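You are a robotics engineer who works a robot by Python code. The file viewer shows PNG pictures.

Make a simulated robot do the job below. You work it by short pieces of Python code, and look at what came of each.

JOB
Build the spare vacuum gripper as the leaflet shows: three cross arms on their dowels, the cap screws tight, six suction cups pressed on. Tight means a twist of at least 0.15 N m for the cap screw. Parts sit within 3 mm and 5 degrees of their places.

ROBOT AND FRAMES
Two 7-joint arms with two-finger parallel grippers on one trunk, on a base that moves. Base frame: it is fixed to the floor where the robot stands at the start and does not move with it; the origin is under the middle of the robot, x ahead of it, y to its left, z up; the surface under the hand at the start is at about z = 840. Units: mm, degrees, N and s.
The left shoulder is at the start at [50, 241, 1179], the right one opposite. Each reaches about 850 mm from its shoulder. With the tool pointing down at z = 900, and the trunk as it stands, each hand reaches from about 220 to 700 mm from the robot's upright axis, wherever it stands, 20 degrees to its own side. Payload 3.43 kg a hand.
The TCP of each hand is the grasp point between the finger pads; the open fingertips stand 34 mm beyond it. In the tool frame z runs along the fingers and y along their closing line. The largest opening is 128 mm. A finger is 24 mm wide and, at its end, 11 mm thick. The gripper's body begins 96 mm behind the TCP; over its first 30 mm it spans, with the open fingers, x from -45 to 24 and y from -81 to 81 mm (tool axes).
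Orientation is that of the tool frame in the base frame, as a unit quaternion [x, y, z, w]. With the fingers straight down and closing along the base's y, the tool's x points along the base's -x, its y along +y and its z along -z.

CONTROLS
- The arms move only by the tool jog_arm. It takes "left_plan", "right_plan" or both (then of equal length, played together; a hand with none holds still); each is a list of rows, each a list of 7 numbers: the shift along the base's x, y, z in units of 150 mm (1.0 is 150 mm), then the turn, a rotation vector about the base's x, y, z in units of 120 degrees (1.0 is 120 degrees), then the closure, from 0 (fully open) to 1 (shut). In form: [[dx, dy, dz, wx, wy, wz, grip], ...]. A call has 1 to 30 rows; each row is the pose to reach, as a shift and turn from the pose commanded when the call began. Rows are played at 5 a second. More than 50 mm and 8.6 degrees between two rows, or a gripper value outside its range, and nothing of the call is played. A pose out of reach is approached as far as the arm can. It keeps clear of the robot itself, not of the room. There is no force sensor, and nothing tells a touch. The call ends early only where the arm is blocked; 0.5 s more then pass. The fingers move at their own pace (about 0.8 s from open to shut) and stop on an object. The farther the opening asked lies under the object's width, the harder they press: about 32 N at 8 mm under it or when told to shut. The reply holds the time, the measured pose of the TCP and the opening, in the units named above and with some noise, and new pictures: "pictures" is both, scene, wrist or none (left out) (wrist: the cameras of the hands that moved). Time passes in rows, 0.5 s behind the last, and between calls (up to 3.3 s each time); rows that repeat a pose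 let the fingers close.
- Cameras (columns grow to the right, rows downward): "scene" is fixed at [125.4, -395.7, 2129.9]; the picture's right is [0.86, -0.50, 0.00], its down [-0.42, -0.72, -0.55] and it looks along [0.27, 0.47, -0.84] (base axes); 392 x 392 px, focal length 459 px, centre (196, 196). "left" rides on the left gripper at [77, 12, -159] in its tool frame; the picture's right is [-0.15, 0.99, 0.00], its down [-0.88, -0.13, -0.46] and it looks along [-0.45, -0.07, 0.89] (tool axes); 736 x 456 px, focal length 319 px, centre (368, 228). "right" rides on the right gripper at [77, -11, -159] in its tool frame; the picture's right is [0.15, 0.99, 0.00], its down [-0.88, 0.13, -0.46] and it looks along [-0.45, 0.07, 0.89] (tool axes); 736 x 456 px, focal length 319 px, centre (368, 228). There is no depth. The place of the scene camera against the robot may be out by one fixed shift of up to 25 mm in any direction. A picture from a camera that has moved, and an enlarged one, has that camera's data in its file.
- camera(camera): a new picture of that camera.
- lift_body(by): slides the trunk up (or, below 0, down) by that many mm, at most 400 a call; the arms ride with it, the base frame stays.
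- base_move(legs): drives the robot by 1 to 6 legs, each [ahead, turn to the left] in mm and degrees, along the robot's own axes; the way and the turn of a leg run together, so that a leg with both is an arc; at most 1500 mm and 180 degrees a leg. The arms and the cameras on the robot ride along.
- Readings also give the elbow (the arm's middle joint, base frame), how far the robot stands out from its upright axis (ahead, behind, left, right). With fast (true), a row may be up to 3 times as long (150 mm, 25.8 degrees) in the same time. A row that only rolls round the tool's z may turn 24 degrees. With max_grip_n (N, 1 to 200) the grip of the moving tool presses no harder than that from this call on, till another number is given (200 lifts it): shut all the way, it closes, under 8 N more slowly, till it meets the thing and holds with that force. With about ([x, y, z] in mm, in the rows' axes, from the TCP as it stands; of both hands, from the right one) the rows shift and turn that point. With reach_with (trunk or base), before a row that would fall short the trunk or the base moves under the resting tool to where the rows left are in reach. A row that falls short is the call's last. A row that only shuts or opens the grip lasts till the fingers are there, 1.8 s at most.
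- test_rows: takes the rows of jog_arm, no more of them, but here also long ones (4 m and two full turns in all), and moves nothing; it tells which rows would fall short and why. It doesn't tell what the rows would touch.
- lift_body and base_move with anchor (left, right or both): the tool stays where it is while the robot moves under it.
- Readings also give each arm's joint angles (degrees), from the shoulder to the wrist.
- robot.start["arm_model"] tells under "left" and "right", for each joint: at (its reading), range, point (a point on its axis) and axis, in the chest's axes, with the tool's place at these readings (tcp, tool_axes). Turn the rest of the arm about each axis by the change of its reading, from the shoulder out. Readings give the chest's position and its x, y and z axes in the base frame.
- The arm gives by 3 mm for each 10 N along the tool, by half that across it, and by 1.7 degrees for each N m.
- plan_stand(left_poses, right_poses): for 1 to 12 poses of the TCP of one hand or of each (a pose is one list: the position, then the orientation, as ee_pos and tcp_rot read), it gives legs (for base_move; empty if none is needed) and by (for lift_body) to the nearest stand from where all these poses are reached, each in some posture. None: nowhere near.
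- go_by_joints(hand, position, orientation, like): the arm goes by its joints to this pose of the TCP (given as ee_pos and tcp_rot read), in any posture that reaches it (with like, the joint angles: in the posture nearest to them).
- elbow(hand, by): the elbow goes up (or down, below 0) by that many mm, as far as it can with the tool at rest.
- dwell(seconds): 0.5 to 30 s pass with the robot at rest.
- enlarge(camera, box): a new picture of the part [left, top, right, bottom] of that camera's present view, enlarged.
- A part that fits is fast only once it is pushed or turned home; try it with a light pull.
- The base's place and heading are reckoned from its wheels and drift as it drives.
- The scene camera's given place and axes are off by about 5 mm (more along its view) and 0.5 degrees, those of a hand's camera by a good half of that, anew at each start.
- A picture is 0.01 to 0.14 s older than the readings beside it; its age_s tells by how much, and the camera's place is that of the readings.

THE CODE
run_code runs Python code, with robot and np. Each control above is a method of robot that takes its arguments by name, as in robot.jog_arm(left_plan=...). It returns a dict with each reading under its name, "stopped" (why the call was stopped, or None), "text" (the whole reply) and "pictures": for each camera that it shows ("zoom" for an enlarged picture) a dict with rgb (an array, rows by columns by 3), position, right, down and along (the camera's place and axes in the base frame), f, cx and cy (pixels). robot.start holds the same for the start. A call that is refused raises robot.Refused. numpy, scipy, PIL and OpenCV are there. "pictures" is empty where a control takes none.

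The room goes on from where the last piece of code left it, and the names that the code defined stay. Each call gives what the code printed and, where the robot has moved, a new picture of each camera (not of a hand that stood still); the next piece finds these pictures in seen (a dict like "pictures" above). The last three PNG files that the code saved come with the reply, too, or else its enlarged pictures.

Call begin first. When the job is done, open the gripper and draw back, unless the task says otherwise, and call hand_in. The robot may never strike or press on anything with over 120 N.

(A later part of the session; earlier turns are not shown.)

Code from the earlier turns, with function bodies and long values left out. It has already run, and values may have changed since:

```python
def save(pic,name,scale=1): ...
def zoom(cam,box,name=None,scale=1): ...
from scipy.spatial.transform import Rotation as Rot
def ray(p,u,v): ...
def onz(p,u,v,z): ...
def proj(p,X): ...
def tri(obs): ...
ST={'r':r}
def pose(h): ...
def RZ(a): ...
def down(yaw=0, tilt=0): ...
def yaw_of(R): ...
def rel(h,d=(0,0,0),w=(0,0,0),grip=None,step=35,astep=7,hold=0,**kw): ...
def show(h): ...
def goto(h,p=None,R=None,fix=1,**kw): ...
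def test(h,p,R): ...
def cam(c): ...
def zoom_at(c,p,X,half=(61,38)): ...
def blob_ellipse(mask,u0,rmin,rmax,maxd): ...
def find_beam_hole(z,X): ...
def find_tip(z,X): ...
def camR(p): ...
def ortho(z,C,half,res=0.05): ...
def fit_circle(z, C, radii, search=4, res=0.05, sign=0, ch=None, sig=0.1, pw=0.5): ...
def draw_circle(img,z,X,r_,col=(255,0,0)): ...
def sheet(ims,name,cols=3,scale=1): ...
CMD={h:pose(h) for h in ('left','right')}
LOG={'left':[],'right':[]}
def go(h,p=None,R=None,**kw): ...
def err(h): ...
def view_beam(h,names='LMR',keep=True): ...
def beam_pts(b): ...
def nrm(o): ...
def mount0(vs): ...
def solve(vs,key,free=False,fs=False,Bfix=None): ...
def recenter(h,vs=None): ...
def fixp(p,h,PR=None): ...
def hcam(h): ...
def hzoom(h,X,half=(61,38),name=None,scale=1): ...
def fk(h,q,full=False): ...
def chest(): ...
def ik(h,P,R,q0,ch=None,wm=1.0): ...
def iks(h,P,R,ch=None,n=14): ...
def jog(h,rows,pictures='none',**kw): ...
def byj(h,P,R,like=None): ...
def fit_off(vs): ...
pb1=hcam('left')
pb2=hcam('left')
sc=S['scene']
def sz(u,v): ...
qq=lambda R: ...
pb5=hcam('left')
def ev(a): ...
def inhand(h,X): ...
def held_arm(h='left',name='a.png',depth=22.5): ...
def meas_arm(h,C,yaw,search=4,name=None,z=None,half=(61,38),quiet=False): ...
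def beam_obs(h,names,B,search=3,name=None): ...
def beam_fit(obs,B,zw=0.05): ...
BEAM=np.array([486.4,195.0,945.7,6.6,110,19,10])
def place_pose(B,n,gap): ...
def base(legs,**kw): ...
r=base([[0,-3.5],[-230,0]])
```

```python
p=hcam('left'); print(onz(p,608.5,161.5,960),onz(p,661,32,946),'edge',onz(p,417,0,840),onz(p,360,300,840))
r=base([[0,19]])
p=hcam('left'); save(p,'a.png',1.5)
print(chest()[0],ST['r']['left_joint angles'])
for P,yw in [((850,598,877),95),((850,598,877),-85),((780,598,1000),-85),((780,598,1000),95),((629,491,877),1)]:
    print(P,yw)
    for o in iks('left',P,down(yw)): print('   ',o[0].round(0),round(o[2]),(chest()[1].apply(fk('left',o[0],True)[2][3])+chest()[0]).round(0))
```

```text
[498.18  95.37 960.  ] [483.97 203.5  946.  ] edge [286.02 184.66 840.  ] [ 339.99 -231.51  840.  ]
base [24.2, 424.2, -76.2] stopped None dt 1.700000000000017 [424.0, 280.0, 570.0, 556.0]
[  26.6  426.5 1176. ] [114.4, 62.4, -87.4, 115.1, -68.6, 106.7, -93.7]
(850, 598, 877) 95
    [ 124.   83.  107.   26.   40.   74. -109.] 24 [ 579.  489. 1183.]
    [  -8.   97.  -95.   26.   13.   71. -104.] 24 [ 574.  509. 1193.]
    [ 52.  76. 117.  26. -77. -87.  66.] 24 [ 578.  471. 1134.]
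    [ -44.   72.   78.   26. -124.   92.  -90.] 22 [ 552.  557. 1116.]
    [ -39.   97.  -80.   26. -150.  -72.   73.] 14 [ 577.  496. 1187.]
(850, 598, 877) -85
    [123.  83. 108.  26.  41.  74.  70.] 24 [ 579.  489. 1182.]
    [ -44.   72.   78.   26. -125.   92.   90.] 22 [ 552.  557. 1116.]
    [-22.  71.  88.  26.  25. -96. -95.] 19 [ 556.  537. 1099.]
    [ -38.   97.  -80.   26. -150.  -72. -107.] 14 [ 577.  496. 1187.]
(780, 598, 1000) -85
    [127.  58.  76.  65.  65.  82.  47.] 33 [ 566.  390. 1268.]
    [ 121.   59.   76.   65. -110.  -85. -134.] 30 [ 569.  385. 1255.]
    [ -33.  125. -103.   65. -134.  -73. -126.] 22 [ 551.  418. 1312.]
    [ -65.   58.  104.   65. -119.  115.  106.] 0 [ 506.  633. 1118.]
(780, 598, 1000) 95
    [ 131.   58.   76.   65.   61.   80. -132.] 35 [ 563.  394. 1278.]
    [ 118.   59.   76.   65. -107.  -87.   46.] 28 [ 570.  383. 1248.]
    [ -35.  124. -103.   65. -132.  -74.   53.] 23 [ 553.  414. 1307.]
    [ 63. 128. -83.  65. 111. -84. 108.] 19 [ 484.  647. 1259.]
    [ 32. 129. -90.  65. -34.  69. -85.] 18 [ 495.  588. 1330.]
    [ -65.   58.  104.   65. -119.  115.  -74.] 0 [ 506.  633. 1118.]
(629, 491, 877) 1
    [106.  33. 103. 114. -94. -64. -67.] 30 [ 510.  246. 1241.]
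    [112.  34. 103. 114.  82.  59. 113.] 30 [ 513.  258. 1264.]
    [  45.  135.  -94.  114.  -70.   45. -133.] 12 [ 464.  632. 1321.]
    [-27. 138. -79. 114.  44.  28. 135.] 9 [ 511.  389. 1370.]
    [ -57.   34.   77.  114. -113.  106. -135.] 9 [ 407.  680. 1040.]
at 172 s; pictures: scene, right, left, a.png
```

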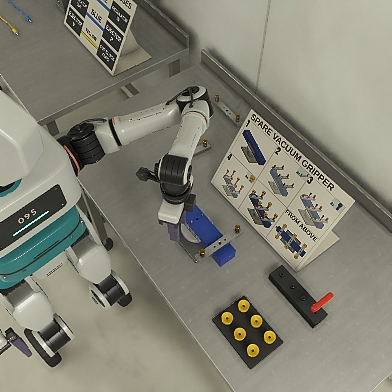

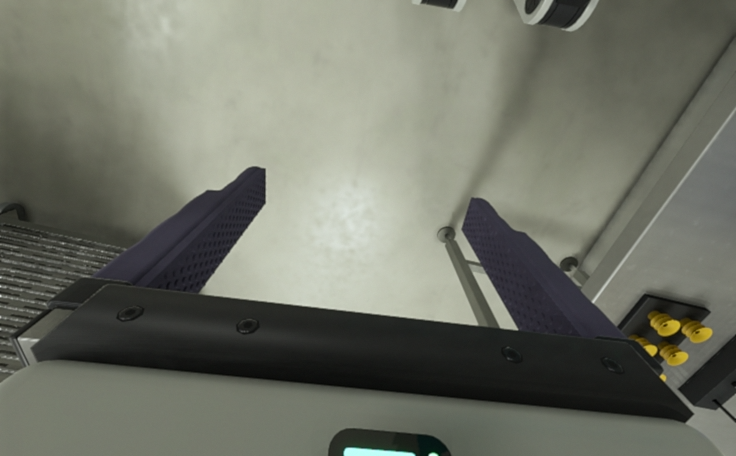

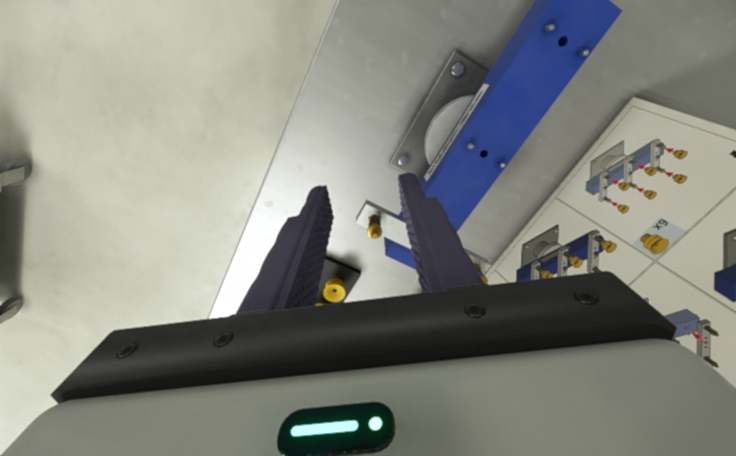

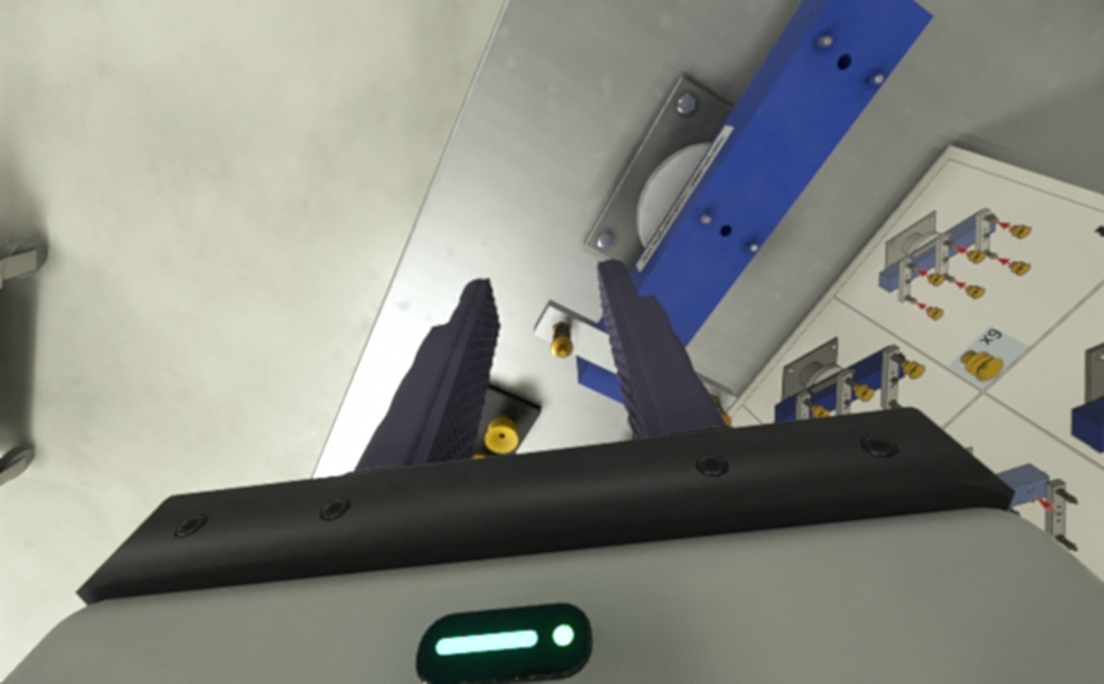

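```python
off=np.array([12.5,-2,0])
nn=np.array([0.993,0.122,0])
for u,v in [(305,45),(600,290),(450,165)]:
    X=onz(sc,*sz(u,v),840)+off; print('ledge foot',X,X@nn)
n0=X@nn
for u,v in [(345,3),(784,362),(560,180)]:
    o,d=ray(sc,*sz(u,v)); o=o+off; X=o+d*(n0-o@nn)/(d@nn); print('ledge top front',X)
o,d=ray(sc,*sz(621,340)); o=o+off; tt=np.array([-0.165,0.986,0]); X=o+d*((np.array([635,356,0])-o)@tt)/(d@tt); print('leaflet top left',X)
print('C n',np.array([850,598,0])@nn)
def path_check(h,wps,n=6):
    q=np.array(ST['r'][h+'_joint angles']);P0,Ra=CMD[h]
    for P,R in wps:
        P=np.array(P,float); w=(R*Ra.inv()).as_rotvec()
        for i in range(1,n+1):
            q,e,mg=ik(h,P0+(P-P0)*i/n,Rot.from_rotvec(w*i/n)*Ra,q,wm=0.3)
        print(P,q.round(0),round(e,1),round(mg),(chest()[1].apply(fk(h,q,True)[2][3])+chest()[0]).round(0)); P0,Ra=P,R
path_check('left',[((550,330,1100),down(10)),((650,480,1050),down(60)),((780,580,1000),down(95)),((850,598,930),down(95)),((850,598,877),down(95))])
```

```text
ledge foot [910.86 890.95 840.  ] 1013.1784481685938
ledge foot [955.27 607.   840.  ] 1022.6359121665703
ledge foot [933.63 747.01 840.  ] 1018.2273652954714
ledge top front [920.09 857.2  895.08]
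ledge top front [969.95 451.35 910.86]
ledge top front [945.89 647.21 902.37]
leaflet top left [ 789.46  381.85 1085.93]
C n 917.006
[ 550.  330. 1100.] [ 50. 128. -37. 121. -60.  94. -89.] 0.0 19 [ 485.  622. 1305.]
[ 650.  480. 1050.] [ 68. 140. -68. 107. -72.  92. -73.] 0.0 7 [ 432.  686. 1268.]
[ 780.  580. 1000.] [ 35. 129. -86.  67. -41.  70. -79.] 0.0 18 [ 493.  596. 1325.]
[850. 598. 930.] [ 24. 104. -99.  30. -16.  74. -97.] 0.0 28 [ 563.  534. 1228.]
[850. 598. 877.] [  -8.   97.  -95.   26.   13.   71. -104.] 0.0 24 [ 574.  509. 1193.]
at 172 s; pictures: none, as the robot has not moved
```

```python
for P,yw in [((550,330,1100),10),((650,480,1060),60),((780,570,1000),95)]:
    r=go('left',P,down(yw),step=25,astep=5,hold=1); show('left'); print(err('left'),ST['r']['left_elbow'])
    if r['stopped']: break
pC=hcam('left')
```

```text
SHORT: ['left hand out of reach, approached as far as the arm can: row 7 (row 7: joint 1, 6 at its end (1 is at the shoulder); short by 9.0 mm and 2.0 degrees)']
left [ 476.8  239.8 1101.3] yaw -15.2 toolz [0.001, 0.004, -1.0] w 44.6 J [156.2, 87.5, -123.0, 123.3, -68.2, 115.9, -78.9]
None [576.3, 487.4, 1199.3]
at 175 s; pictures: scene, left
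```

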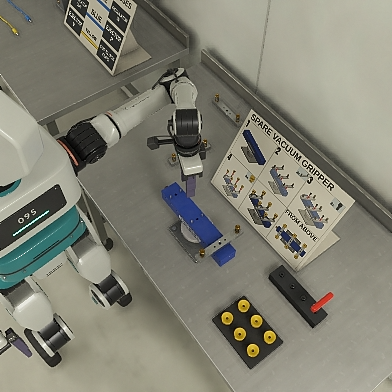

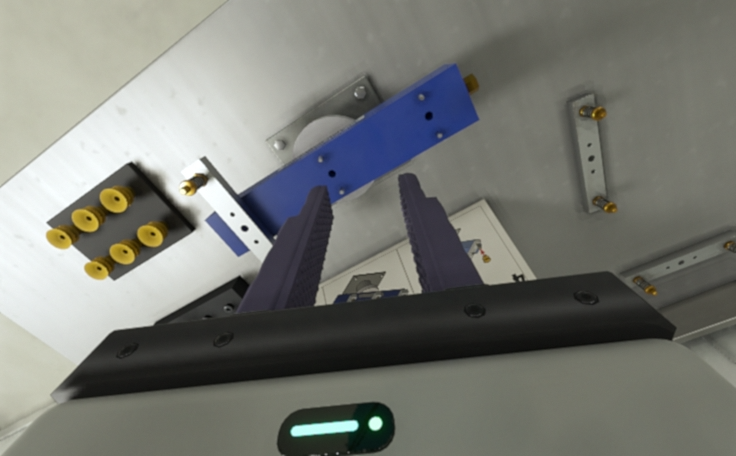

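```python
r=robot.elbow(hand='left',by=100); ST['r']=r; print(r['text'])
def jpath(h,q1,n=8):
    q0=np.array(ST['r'][h+'_joint angles']);c,Rc=chest()
    for i in range(n+1):
        P,T,pts=fk(h,q0+(np.array(q1)-q0)*i/n,True); print('   ',(Rc.apply(P)+c).round(0),(Rc*T).apply([0,0,1]),(Rc.apply(pts[3])+c).round(0))
for o in iks('left',[600,480,1100],down(40)): print(o[0].round(0),round(o[2]),(chest()[1].apply(fk('left',o[0],True)[2][3])+chest()[0]).round(0))
```

```text
time: 175.7
left_ee_pos: [476.5, 240.1, 1100.9]
left_tcp_rot: [0.132, 0.991, 0.001, -0.001]
left_gripper_width: 44.6
left_joint angles: [156.1, 87.6, -123.0, 123.4, -68.3, 115.9, -78.9]
left_elbow: [576.3, 487.4, 1199.3]
left hand out of reach, approached as far as the arm can: row 1
right_ee_pos: [-128.1, 7.3, 1098.8]
right_tcp_rot: [0.619, 0.786, 0.001, 0.001]
right_gripper_width: 128.2
right_joint angles: [111.9, 58.1, -84.6, 116.1, -68.5, 105.8, -118.2]
right_elbow: [-402.4, 98.3, 1244.6]
trunk travel left (down, up): [-348.0, 53.0]
robot x, y, heading: [24.2, 424.2, -76.2]
stands out: [416.0, 280.0, 613.0, 557.0]
chest position: [26.9, 426.4, 1177.9]
chest axes: [[0.2388, -0.9711, 0.0], [0.9711, 0.2388, 0.0], [0.0, 0.0, 1.0]]
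[ 123.   17.   68.  114. -123.  -87.  -20.] 28 [ 436.  228. 1342.]
[  74.  143.  -58.  114.  111. -105.   94.] 4 [ 415.  702. 1253.]
[ 73. 143. -58. 114. -68. 104. -87.] 4 [ 413.  701. 1256.]
[ 161.    8.   86.  114.   23.   61. -169.] 3 [ 360.  354. 1465.]
at 176 s; pictures: scene
```

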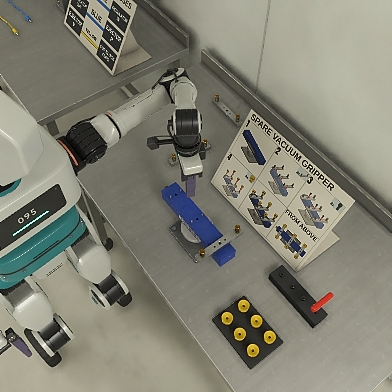

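```python
for P,yw in [([560,430,1080],40),([640,520,1070],70)]:
    for q0 in ([20,125,-10,120,-55,90,-85],[60,135,-60,110,-60,90,-80]):
        q,e,mg=ik('left',P,down(yw),q0,wm=1); print(P,q.round(0),e,mg); jpath('left',q,6)
```

```text
[560, 430, 1080] [ 73. 140. -56. 125. -66. 100. -73.] 0.007043774841690554 7.198346134714711
    [ 477.  241. 1102.] [ 0.  0. -1.] [ 578.  488. 1201.]
    [ 475.  250. 1072.] [-0.15 -0.03 -0.99] [ 573.  513. 1161.]
    [ 482.  271. 1049.] [-0.25 -0.06 -0.97] [ 558.  552. 1137.]
    [ 497.  303. 1034.] [-0.29 -0.1  -0.95] [ 533.  599. 1134.]
    [ 518.  344. 1032.] [-0.25 -0.12 -0.96] [ 502.  644. 1154.]
    [ 540.  390. 1047.] [-0.15 -0.09 -0.99] [ 467.  678. 1195.]
    [ 560.  430. 1080.] [-0.  0. -1.] [ 429.  693. 1254.]
[560, 430, 1080] [ 73. 140. -56. 125. -66. 100. -73.] 0.007044117064913116 7.197303482780342
    [ 477.  241. 1102.] [ 0.  0. -1.] [ 578.  488. 1201.]
    [ 475.  250. 1072.] [-0.15 -0.03 -0.99] [ 573.  513. 1161.]
    [ 482.  271. 1049.] [-0.25 -0.06 -0.97] [ 558.  552. 1137.]
    [ 497.  303. 1034.] [-0.29 -0.1  -0.95] [ 533.  599. 1134.]
    [ 518.  344. 1032.] [-0.25 -0.12 -0.96] [ 502.  644. 1154.]
    [ 540.  390. 1047.] [-0.15 -0.09 -0.99] [ 467.  678. 1195.]
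    [ 560.  430. 1080.] [-0.  0. -1.] [ 429.  693. 1254.]
[640, 520, 1070] [ 73. 144. -67. 106. -73.  99. -68.] 0.007014765751269452 2.5336861620288005
    [ 477.  241. 1102.] [ 0.  0. -1.] [ 578.  488. 1201.]
    [ 487.  247. 1066.] [-0.18 -0.02 -0.98] [ 573.  515. 1157.]
    [ 508.  270. 1034.] [-0.3  -0.07 -0.95] [ 555.  558. 1131.]
    [ 539.  312. 1010.] [-0.34 -0.12 -0.93] [ 527.  608. 1127.]
    [ 575.  373. 1001.] [-0.29 -0.14 -0.95] [ 491.  655. 1149.]
    [ 610.  447. 1019.] [-0.17 -0.11 -0.98] [ 450.  690. 1194.]
    [ 640.  520. 1070.] [-0.  0. -1.] [ 408.  704. 1256.]
[640, 520, 1070] [ 73. 144. -67. 106. -73.  99. -68.] 0.007014783894307301 2.5338460890569365
    [ 477.  241. 1102.] [ 0.  0. -1.] [ 578.  488. 1201.]
    [ 487.  247. 1066.] [-0.18 -0.02 -0.98] [ 573.  515. 1157.]
    [ 508.  270. 1034.] [-0.3  -0.07 -0.95] [ 555.  558. 1131.]
    [ 539.  312. 1010.] [-0.34 -0.12 -0.93] [ 527.  608. 1127.]
    [ 575.  373. 1001.] [-0.29 -0.14 -0.95] [ 491.  655. 1149.]
    [ 610.  447. 1019.] [-0.17 -0.11 -0.98] [ 450.  690. 1194.]
    [ 640.  520. 1070.] [-0.  0. -1.] [ 408.  704. 1256.]
at 176 s; pictures: none, as the robot has not moved
```

```python
def lift(by,**kw):
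    r=robot.lift_body(by=by,**kw); ST['r']=r
    for h in CMD: CMD[h]=pose(h); LOG[h]=[]
    print('lift',r['stopped'],r['chest position'],r['trunk travel left (down, up)']); return r
r=lift(40)
r=byj('left',[560,430,1120],down(40),[50,138,-35,125,-55,90,-75]); show('left'); print(r['left_elbow'])
r=lift(-40)
path_check('left',[((650,500,1040),down(70)),((780,580,1000),down(95)),((850,598,930),down(95)),((850,598,877),down(95))])
print(test('left',(700,540,1020),down(80)))
```

```text
lift None [25.2, 426.7, 1215.2] [-388.0, 13.0]
left [ 559.5  430.4 1119.2] yaw 39.9 toolz [-0.006, -0.002, -1.0] w 44.6 J [72.0, 140.5, -56.6, 124.5, -65.8, 99.2, -73.7]
[426.1, 692.6, 1299.0]
lift None [27.3, 426.2, 1178.6] [-348.0, 53.0]
[ 650.  500. 1040.] [ 70. 142. -71. 107. -73.  91. -66.] 0.0 5 [ 422.  695. 1263.]
[ 780.  580. 1000.] [ 35. 129. -87.  67. -40.  69. -79.] 0.0 18 [ 494.  595. 1328.]
[850. 598. 930.] [ 22. 104. -99.  30. -14.  74. -97.] 0.0 28 [ 564.  531. 1231.]
[850. 598. 877.] [  -8.   97.  -95.   27.   13.   71. -104.] 0.0 25 [ 575.  509. 1195.]
every row is in reach
at 181 s; pictures: scene, left
```

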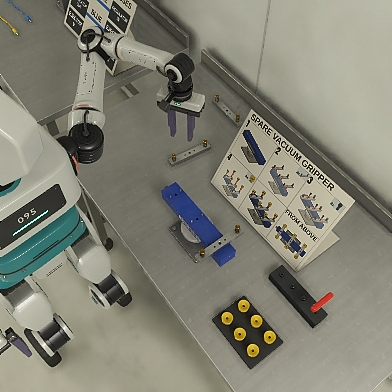

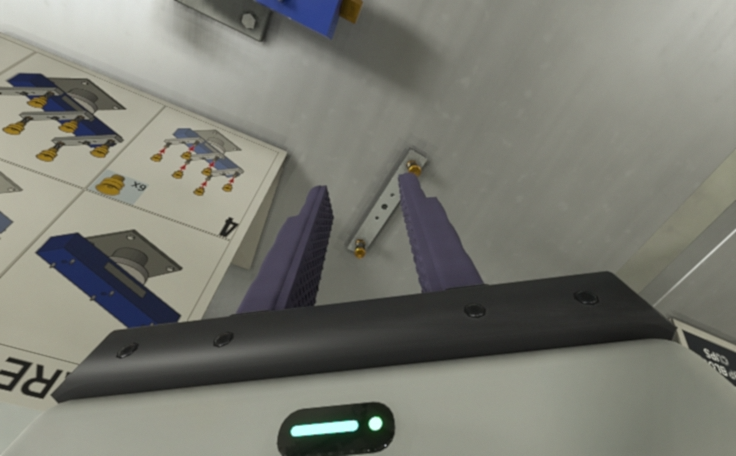

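```python
r=go('left',[700,540,1020],down(80),step=25,astep=5,hold=1); show('left')
r=byj('left',[720,550,1010],down(90),ST['r']['left_joint angles']); show('left')
r=go('left',[790,570,980],down(93),step=20,hold=1); show('left'); print(err('left'),r['left_elbow'])
pC=hcam('left')
```

```text
left [ 699.   539.7 1018.4] yaw 80.2 toolz [-0.002, 0.009, -1.0] w 44.6 J [70.9, 138.2, -76.7, 93.9, -76.2, 89.7, -66.2]
left [ 719.4  550.1 1009.8] yaw 90.2 toolz [-0.001, -0.004, -1.0] w 44.6 J [70.6, 136.1, -78.8, 88.1, -75.9, 87.9, -60.6]
left [790.5 570.7 979.6] yaw 92.8 toolz [-0.004, -0.002, -1.0] w 44.6 J [71.2, 123.5, -83.0, 64.5, -76.9, 86.8, -69.6]
[ 0.5   0.7  -0.4  -0.09  0.24 -0.16] [500.4, 641.0, 1229.5]
at 186 s; pictures: scene, left
```

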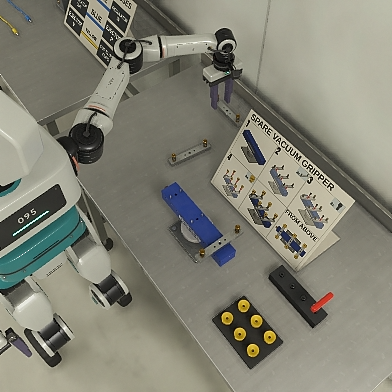

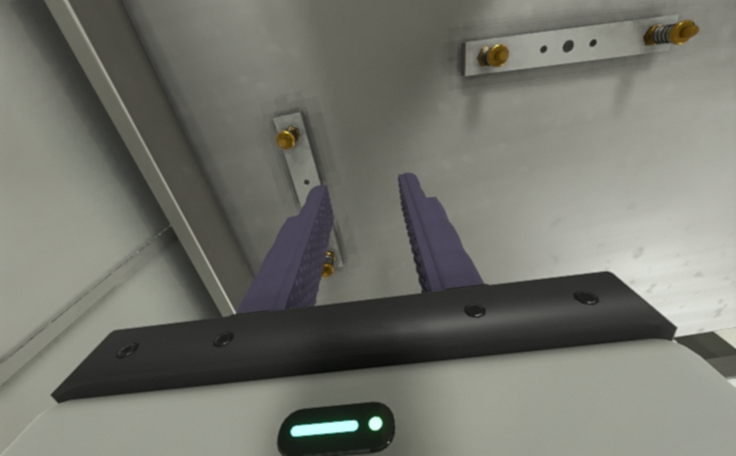

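```python
a,b,c,d=[onz(pC,u,v,854.5) for u,v in [(274,117),(300,111),(343,266),(306.5,182)]]
yw=np.degrees(np.arctan2(*(c-b)[[1,0]])); C=d+19*ev(yw); print(a,b,c,d,yw,C,'B',onz(pC,568,46,854.5),'ledge',onz(pC,150,93,840),onz(pC,225,228,840))
print(test('left',[C[0],C[1],877.5],down(yw)))
r=go('left',[C[0]-15,C[1],945],down(yw),step=15,hold=2); show('left'); print(err('left'))
mC=meas_arm('left',C,yw,4,name='a.png')
```

```text
[864.43 525.59 854.5 ] [841.33 522.99 854.5 ] [825.97 682.89 854.5 ] [847.52 585.81 854.5 ] 95.48823205693786 [845.7  604.72 854.5 ] B [623.13 496.12 854.5 ] ledge [971.37 497.03 840.  ] [946.17 632.19 840.  ]
every row is in reach
left [829.7 605.  945.2] yaw 95.3 toolz [0.003, 0.0, -1.0] w 44.6 J [75.0, 114.0, -91.3, 42.4, -74.6, 84.3, -80.9]
[-1.    0.28  0.2   0.01 -0.16 -0.22]
mid [845.04 604.55 854.91] c [845.03 604.53 854.91] raw [845.07 604.67 854.5 ] yaw 95.67 [14.41 14.66 13.37]
at 188 s; pictures: scene, left, a.png
```

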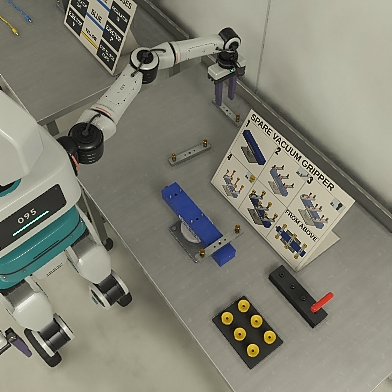

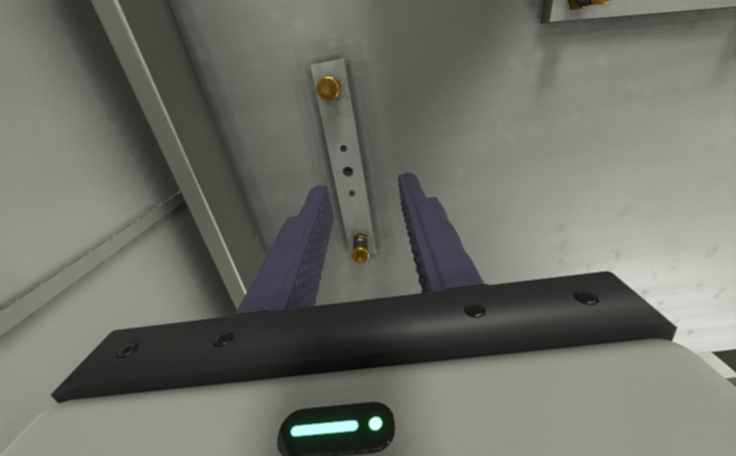

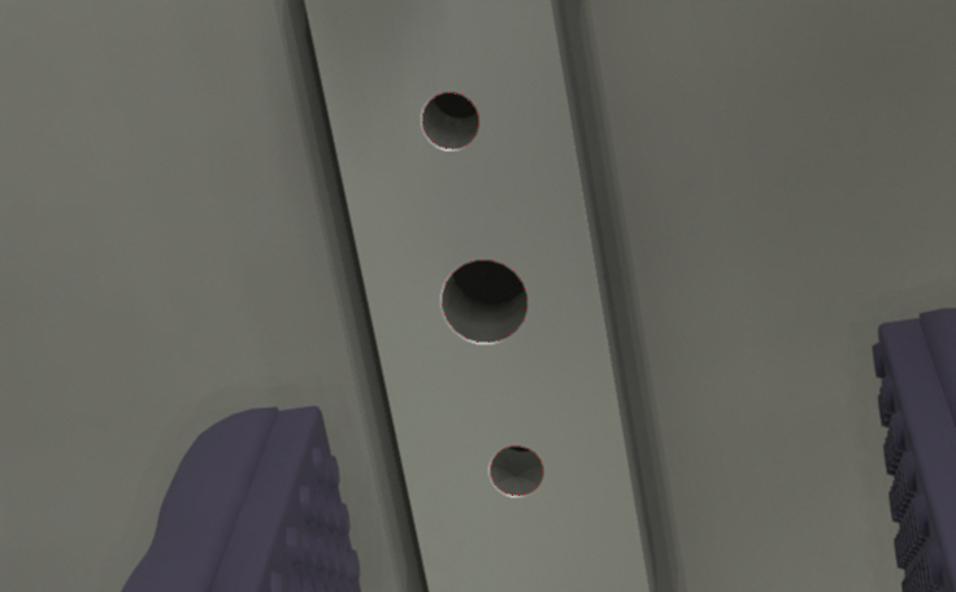

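```python
def pick_arm(m):
    C=m['mid'];yw=m['yaw']
    r=go('left',[C[0],C[1],925],down(yw),step=10,grip=0.65)
    if r['stopped']: return
    r=go('left',[C[0],C[1],892],down(yw),step=8,hold=2)
    if r['stopped']: return
    m=meas_arm('left',C,yw,3); C=m['mid'];yw=m['yaw']
    r=go('left',[C[0],C[1],C[2]+22.5],down(yw),step=5,hold=2); show('left')
    if r['stopped']: return
    m=meas_arm('left',C,yw,3,name='a.png'); print(inhand('left',m['mid']))
    return m
m=pick_arm(mC)
```

```text
mid [845.35 604.73 854.91] c [845.33 604.72 854.91] raw [845.35 604.73 854.91] yaw 95.41 [15.08 14.12 13.77]
left [846.6 605.  877.7] yaw 95.3 toolz [0.0, 0.0, -1.0] w 44.6 J [89.4, 105.2, -116.1, 28.5, -66.1, 77.8, -87.9]
mid [844.96 604.97 854.79] c [844.94 604.97 854.79] raw [844.95 604.92 854.91] yaw 95.71 [15.   13.54 13.84]
[-0.28  0.37 22.62]
at 191 s; pictures: scene, left, a.png
```

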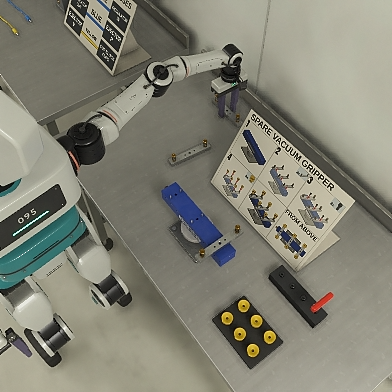

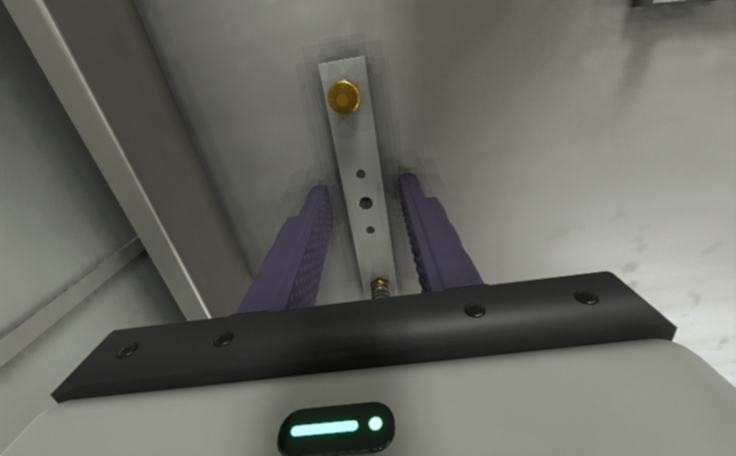

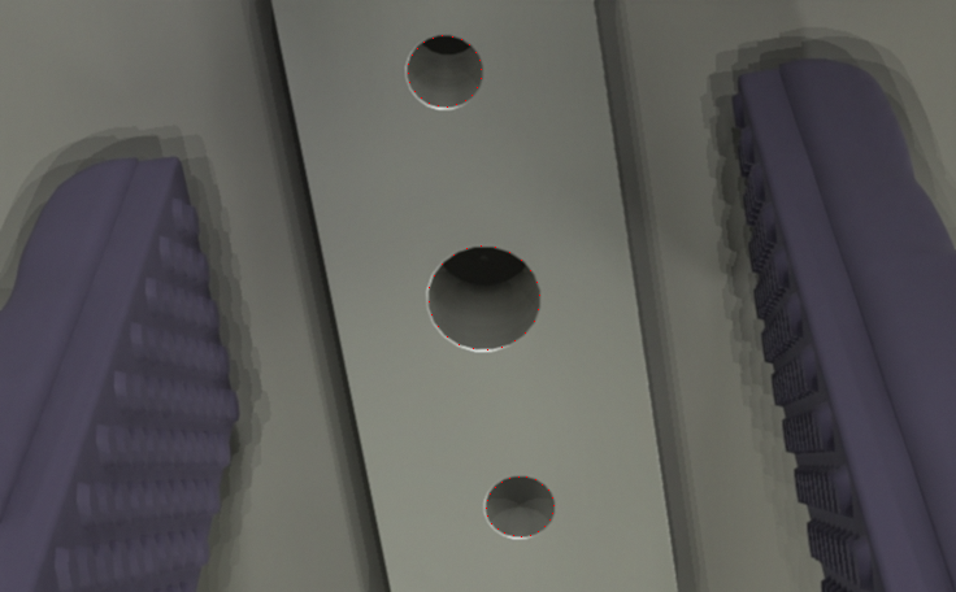

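```python
r=rel('left',grip=0.79,hold=1); r=rel('left',grip=1.0,hold=3); show('left')
r=rel('left',[0,0,20],step=5); r=rel('left',[-15,0,50],step=12,hold=1)
m=held_arm()
for P,yw in [((780,570,1000),93),((700,530,1040),80),((570,440,1080),50)]:
    r=go('left',P,down(yw),step=20,astep=5); show('left')
    if r['stopped']: break
```

```text
left [846.7 605.2 877.7] yaw 95.3 toolz [0.0, -0.003, -1.0] w 23.5 J [89.4, 105.2, -116.1, 28.5, -66.1, 77.8, -87.9]
mid [830.42 604.62 924.86] c [830.38 604.59 924.86] raw [830.42 604.6  924.91] yaw 95.53 [ 8.96  8.79 13.67]
in hand [ 0.11 -0.06 22.55] [ 0.14 -0.02 22.55] dyaw 0.11474456458364557
left [779.9 571.8 999.2] yaw 93.2 toolz [0.003, 0.0, -1.0] w 23.5 J [69.8, 126.3, -79.9, 68.0, -76.7, 88.6, -67.9]
left [ 699.1  530.5 1040.5] yaw 80.2 toolz [0.0, 0.0, -1.0] w 23.5 J [69.2, 137.7, -72.3, 92.9, -74.5, 92.4, -65.7]
left [ 569.6  439.7 1080.6] yaw 50.2 toolz [-0.002, -0.001, -1.0] w 23.5 J [70.6, 142.0, -57.5, 122.4, -65.9, 98.2, -67.1]
at 202 s; pictures: scene, left, a.png
```

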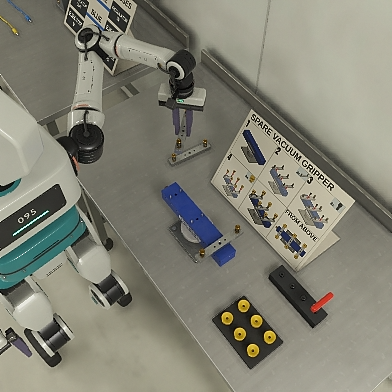

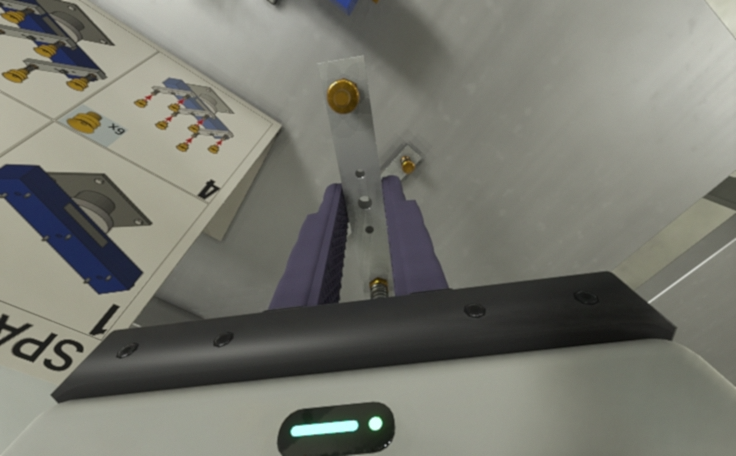

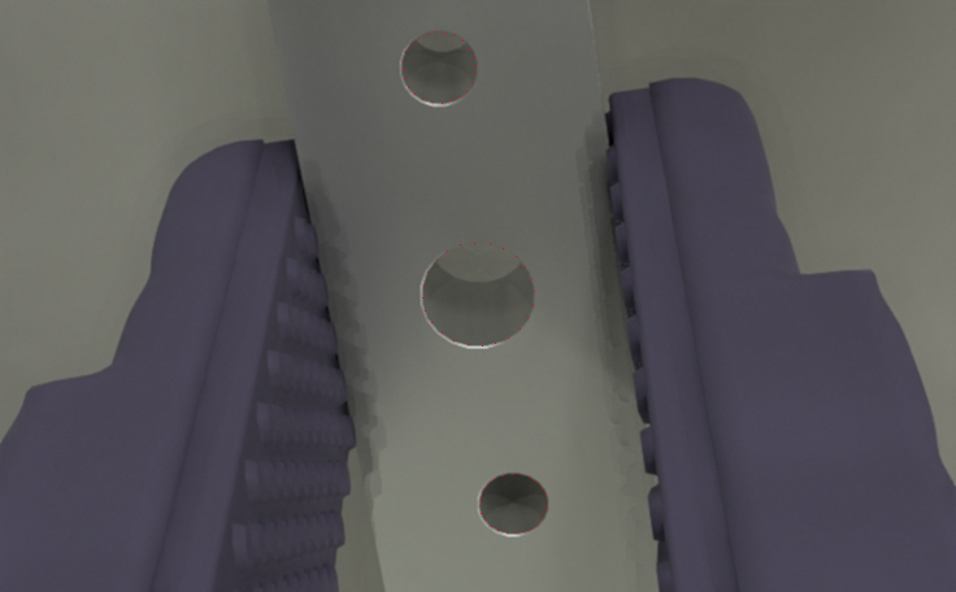

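```python
r=base([[0,-7.5],[226,0]])
r=base([[0,90]])
print(chest()[0]); show('left'); show('right')
for P,yw in [((400,480,1080),20),((474,304,982),6.6),((486,195,982),6.6),((629,491,877),1)]:
    print(P,yw)
    for o in iks('left',P,down(yw),n=10): print('   ',o[0].round(0),round(o[2]),(chest()[1].apply(fk('left',o[0],True)[2][3])+chest()[0]).round(0))
```

```text
base [53.5, 201.5, -84.3] stopped None dt 2.5999999999999943 [416.0, 280.0, 590.0, 557.0]
base [50.0, 199.5, 5.3] stopped None dt 4.200000000000017 [416.0, 280.0, 589.0, 557.0]
[  51.9  197.8 1177. ]
left [ 119.8  738.9 1080.2] yaw 131.5 toolz [0.001, -0.003, -1.0] w 23.5 J [70.5, 141.9, -57.4, 122.4, -65.9, 98.2, -67.1]
right [ 440.7  -17.7 1099.6] yaw 5.0 toolz [0.0, 0.0, -1.0] w 128.2 J [111.6, 58.1, -84.4, 116.2, -68.6, 105.8, -118.1]
(400, 480, 1080) 20
    [ 122.   58. -100.  117.  -67.   97. -106.] 18 [ 211.  709. 1269.]
(474, 304, 982) 6.6
    [ 106.   24. -102.  101.  -76.   82. -104.] 33 [ 350.  576. 1254.]
(486, 195, 982) 6.6
    [102.   5. -97.  85. 102. -85.  80.] 28 [ 383.  476. 1239.]
    [ 105.    4. -100.   85.  -74.   82. -101.] 27 [ 380.  474. 1252.]
(629, 491, 877) 1
    [ 83.  28. -90.  57.  87. -84.  25.] 31 [ 349.  595. 1144.]
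    [  86.   28.  -96.   57.  -88.   81. -155.] 17 [ 350.  594. 1157.]
    [ 67. -23.  52.  57. 124. 100. 152.] 0 [ 361.  361. 1073.]
    [100. -23. 128.  57.  62.  68. 150.] 0 [ 378.  362. 1216.]
at 208 s; pictures: scene, right, left
```

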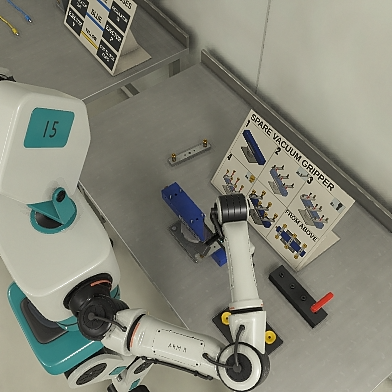

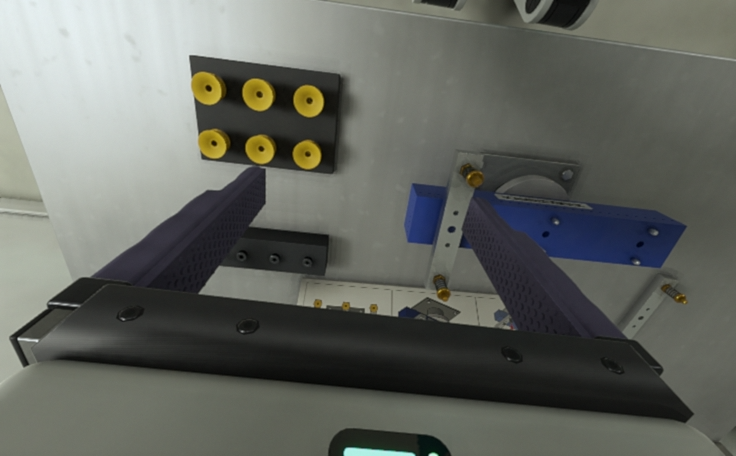

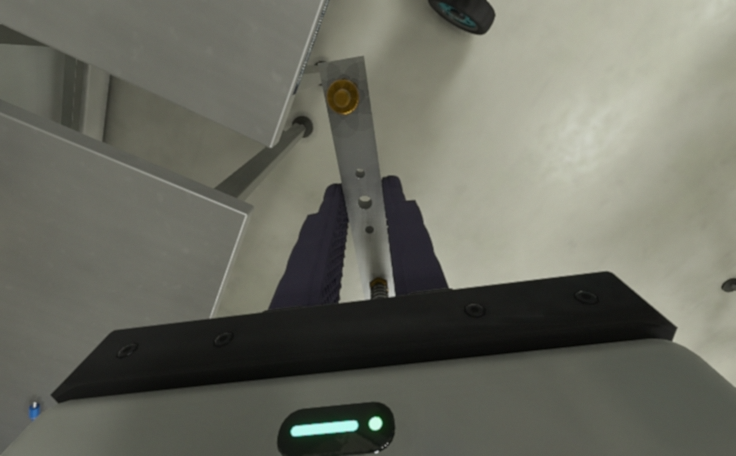

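```python
r=base([[30,0]])
r=byj('right',[450,-150,1100],down(0),ST['r']['right_joint angles']); show('right')
q,e,mg=ik('left',[450,520,1080],down(30),[122,58,-100,117,-67,97,-106]); print(q,mg); jpath('left',q)
```

```text
base [81.7, 203.0, 5.2] stopped None dt 1.299999999999983 [415.0, 280.0, 590.0, 557.0]
right [ 450.6 -149.7 1099.2] yaw 0.1 toolz [-0.0, 0.002, -1.0] w 128.2 J [110.5, 80.3, -80.7, 116.1, -72.6, 114.4, -135.0]
[ 121.53   60.66 -101.87  111.77  -69.99   99.   -104.07] 15.998052554658841
    [ 149.  742. 1080.] [-0. -0. -1.] [-125.  631. 1266.]
    [ 198.  727. 1053.] [ 0.05 -0.11 -0.99] [ -98.  672. 1230.]
    [ 247.  705. 1036.] [ 0.07 -0.2  -0.98] [ -60.  706. 1202.]
    [ 295.  677. 1029.] [ 0.07 -0.26 -0.96] [ -13.  732. 1184.]
    [ 339.  646. 1030.] [ 0.05 -0.28 -0.96] [  40.  749. 1177.]
    [ 376.  612. 1037.] [ 0.02 -0.26 -0.96] [  94.  757. 1182.]
    [ 407.  578. 1049.] [-0.   -0.21 -0.98] [ 146.  754. 1199.]
    [ 431.  547. 1064.] [-0.01 -0.12 -0.99] [ 193.  741. 1227.]
    [ 450.  520. 1080.] [ 0. -0. -1.] [ 231.  719. 1262.]
at 211 s; pictures: scene, right, left
```

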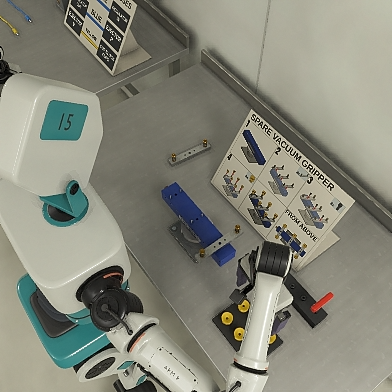

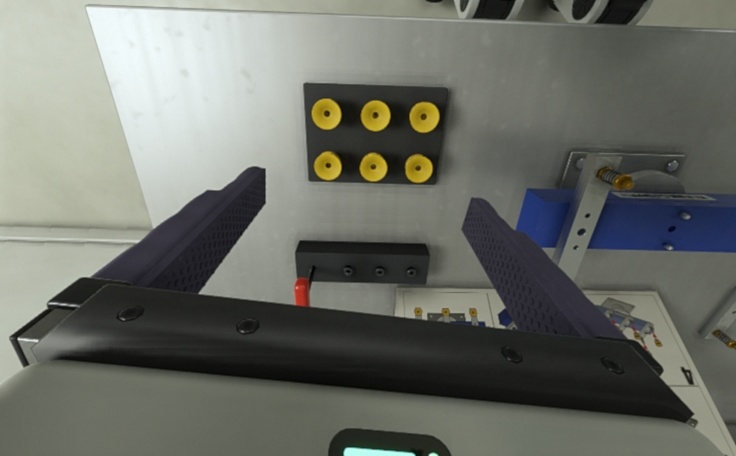

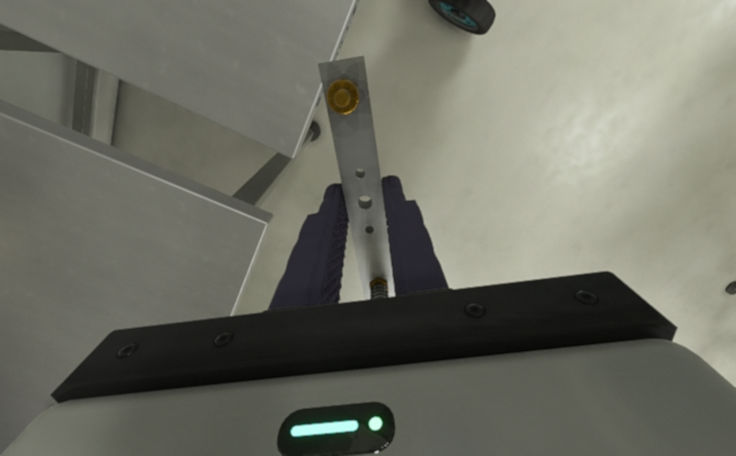

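```python
r=byj('left',[450,520,1080],down(30),q); show('left')
r=go('left',[480,250,1070],down(6.6),step=25)
r=go('left',[480,250,1020],down(6.6),step=20,hold=2); show('left'); print(err('left'))
m=held_arm(name='b.png')
p=hcam('left'); print(proj(p,beam_pts(BEAM)['L']),proj(p,beam_pts(BEAM)['M']))
B1=beam_fit(beam_obs('left','LM',BEAM,search=12,name='a.png'),BEAM)
```

```text
left [ 449.5  520.7 1080.2] yaw 29.8 toolz [0.007, -0.002, -1.0] w 23.5 J [117.9, 61.1, -97.0, 111.7, -71.1, 100.9, -103.7]
left [ 479.4  250.2 1020.2] yaw 7.0 toolz [0.0, 0.0, -1.0] w 23.5 J [108.6, 15.5, -96.8, 98.8, -72.6, 85.9, -96.7]
[-0.6  0.2  0.2  0.   0.   0.4]
mid [479.84 249.88 997.39] c [479.87 249.9  997.39] raw [479.79 249.88 997.5 ] yaw 6.62 [12.57 13.24 17.  ]
in hand [ 0.17 -0.11 22.61] [ 0.14 -0.09 22.61] dyaw 0.019181094316914837
[436.86 166.63] [295.18 187.46]
beam [483.42 194.85 946.47   6.33] ['L', 'L-', 'L+', 'M', 'M-', 'M+'] rms 0.036
at 218 s; pictures: scene, left, b.png, a.png
```

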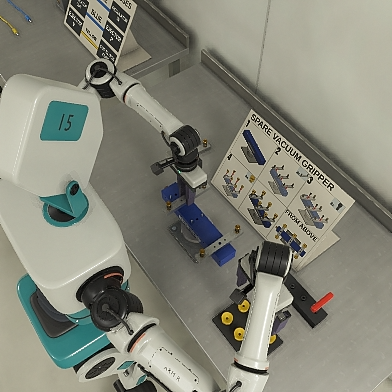

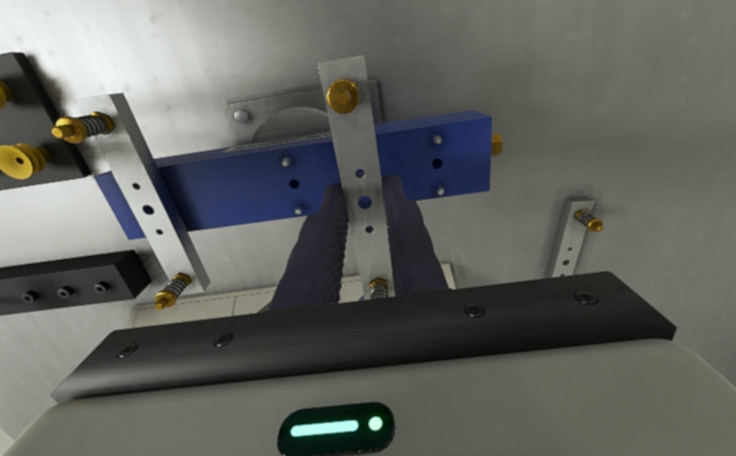

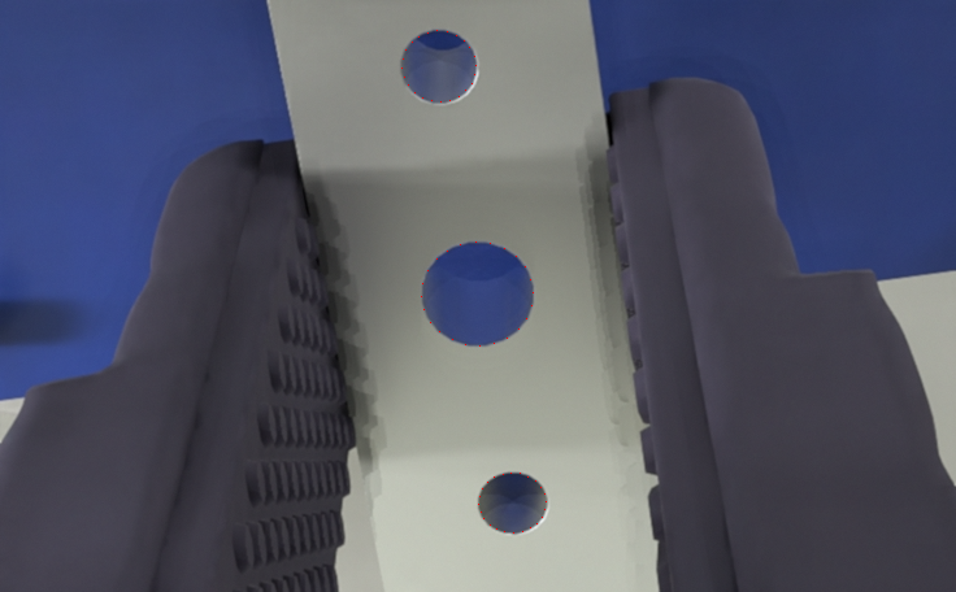

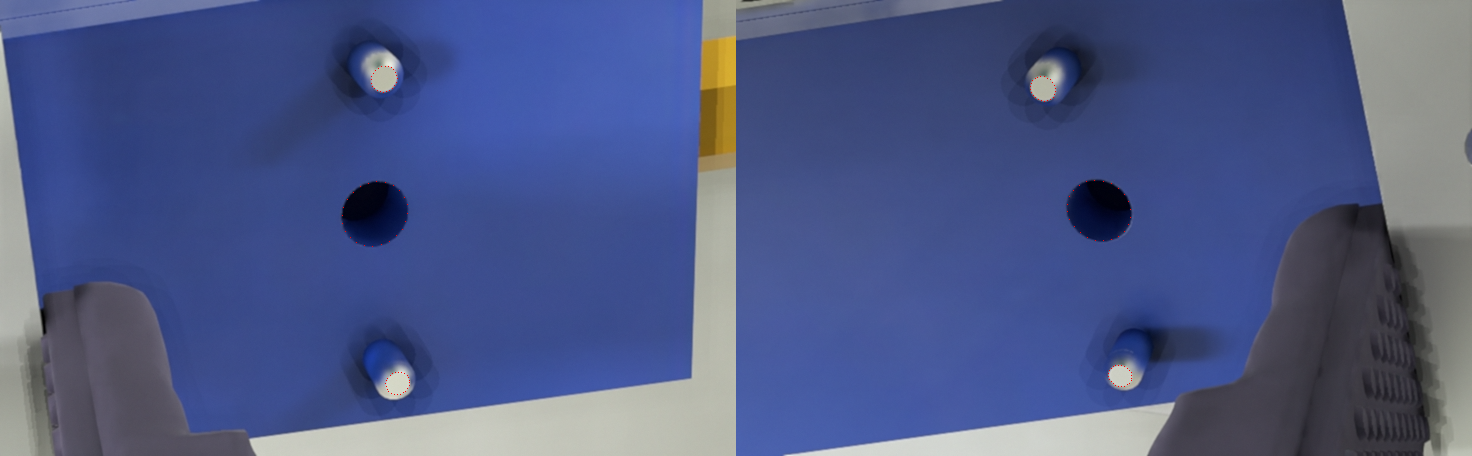

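```python
IH=np.array([0.16,-0.10,22.55]); DY=0.0
P,R=place_pose(B1,'L',16); r=go('left',P,R,step=12)
P,R=place_pose(B1,'L',13); r=go('left',P,R,hold=2); print(err('left'))
B2=beam_fit(beam_obs('left','M',B1),B1,zw=0.3); dL=beam_pts(B2)['L']-beam_pts(B1)['L']; dM=beam_pts(B2)['M']-beam_pts(B1)['M']; print(dL,dM)
Bt=B1.copy(); Bt[:3]+=(dL+dM)/2
if np.linalg.norm(dL)<1.2:
  for gap in (9,6,3,0.5):
    P,R=place_pose(Bt,'L',gap); r=go('left',P,R,step=1.5,hold=1)
    Bx=beam_fit(beam_obs('left','M',Bt),Bt,zw=0.0); print(gap,err('left'),beam_pts(Bx)['L'])
    if Bx[2]<Bt[2]-1.8: break
  m=held_arm(name='b.png')
```

```text
[-0.03 -0.49 -1.02  0.35 -0.1   0.09]
beam [482.93 195.56 946.43   6.42] ['M', 'M-', 'M+'] rms 0.015
[-0.66  0.69 -0.04] [-0.49  0.71 -0.04]
beam [482.67 194.74 946.04   6.44] ['M', 'M-', 'M+'] rms 0.010
9 [-0.56  0.81 -0.78  0.24 -0.1   0.09] [470.34 304.05 946.04]
beam [482.93 195.23 946.21   6.45] ['M', 'M-', 'M+'] rms 0.011
6 [-0.36 -0.99 -0.08  0.24 -0.1   0.09] [470.57 304.53 946.21]
beam [482.96 195.16 946.36   6.5 ] ['M', 'M-', 'M+'] rms 0.014
3 [ 0.24 -0.29 -0.28  0.35 -0.1   0.09] [470.51 304.45 946.36]
beam [483.01 195.2  945.61   6.47] ['M', 'M-', 'M+'] rms 0.010
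0.5 [0.74 0.21 0.72 0.23 0.01 0.09] [470.62 304.5  945.61]
mid [470.68 304.86 960.89] c [470.72 304.89 960.89] raw [470.65 304.87 960.98] yaw 6.32 [14.71 14.95 16.68]
in hand [ 0.19 -0.11 22.59] [ 0.15 -0.09 22.59] dyaw -0.011565649566051661
at 223 s; pictures: scene, left, b.png
```

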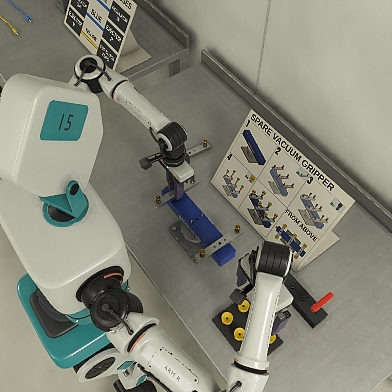

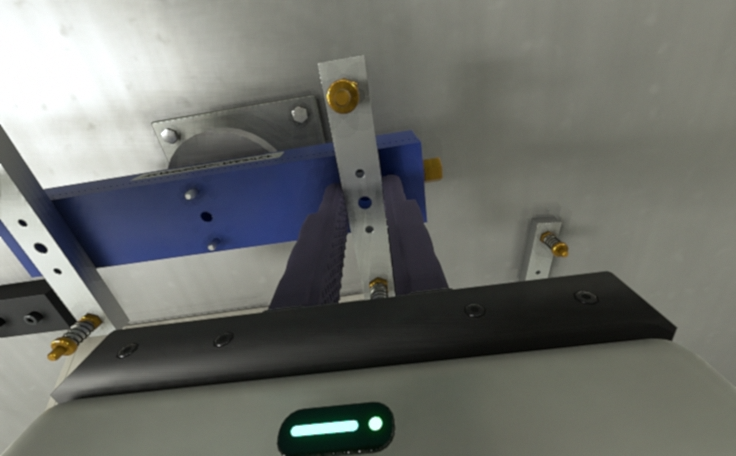

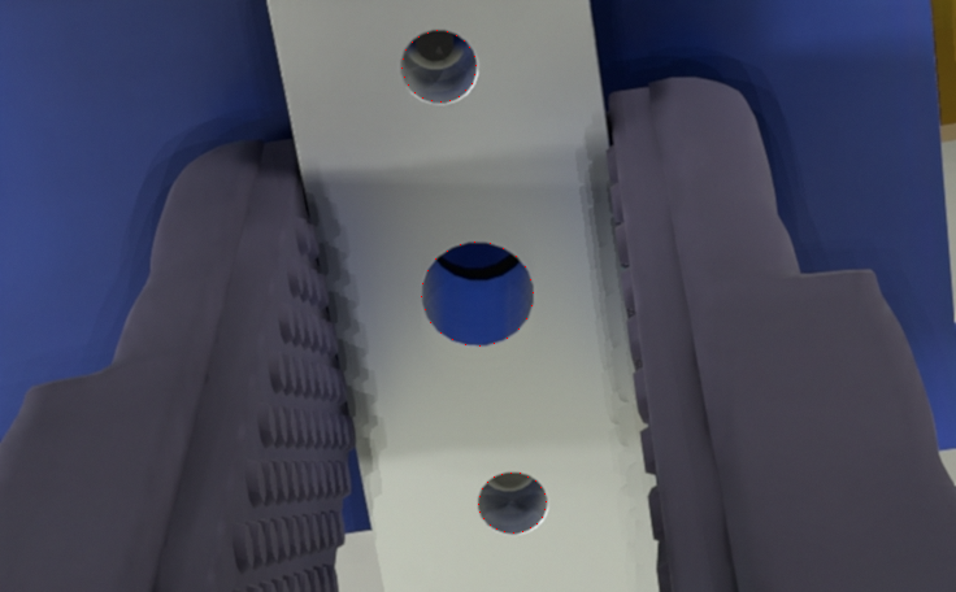

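```python
for gap in (-1.5,-4):
    P,R=place_pose(Bt,'L',gap); r=go('left',P,R,step=1.0,hold=2)
    Bx=beam_fit(beam_obs('left','M',Bt,search=4),Bt,zw=0.0)
    m=held_arm(name='b.png'); print(gap,err('left'),'top above beam',m['mid'][2]-Bx[2])
P,R=place_pose(Bt,'L',0); r=go('left',P,R,step=2)
r=rel('left',grip=0.65,hold=3)
r=rel('left',[0,0,80],step=15,hold=2)
mL=meas_arm('left',beam_pts(Bt)['L']+[0,0,14],6.4,2,name='a.png')
r=go('left',[600,490,1060],down(2),step=25)
r=go('left',[620,491,960],down(2),step=20,hold=2); show('left')
mB=meas_arm('left',np.array([625,491.5,854.7]),0,5,name='b.png')
```

```text
beam [482.81 195.24 944.94   6.38] ['M', 'M-', 'M+'] rms 0.007
mid [470.71 304.86 958.82] c [470.75 304.89 958.82] raw [470.65 304.87 958.98] yaw 6.33 [15.2  15.92 17.28]
in hand [ 0.16 -0.11 22.66] [ 0.12 -0.09 22.66] dyaw 0.0007904108362346562
-1.5 [0.94 0.31 1.72 0.23 0.01 0.09] top above beam 13.881452325967416
beam [482.85 195.25 942.31   6.41] ['M', 'M-', 'M+'] rms 0.009
mid [470.72 304.86 956.31] c [470.76 304.89 956.31] raw [470.65 304.87 956.48] yaw 6.32 [14.74 15.49 16.86]
in hand [ 0.15 -0.11 22.67] [ 0.11 -0.09 22.67] dyaw -0.007126183711100076
-4 [0.94 0.31 4.22 0.11 0.01 0.09] top above beam 13.99438209004802
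mid [470.54 304.46 959.46] c [470.54 304.45 959.46] raw [470.27 304.48 960.43] yaw 6.39 [15.97 16.07 16.57]
left [621.7 491.8 959. ] yaw 2.2 toolz [-0.004, -0.0, -1.0] w 44.4 J [97.6, 35.0, -100.2, 72.6, -82.1, 86.6, -146.2]
mid [624.38 490.11 855.83] c [624.38 490.1  855.83] raw [624.72 490.06 854.7 ] yaw 0.24 [15.13 14.96 13.69]
at 233 s; pictures: scene, left, a.png, b.png
```

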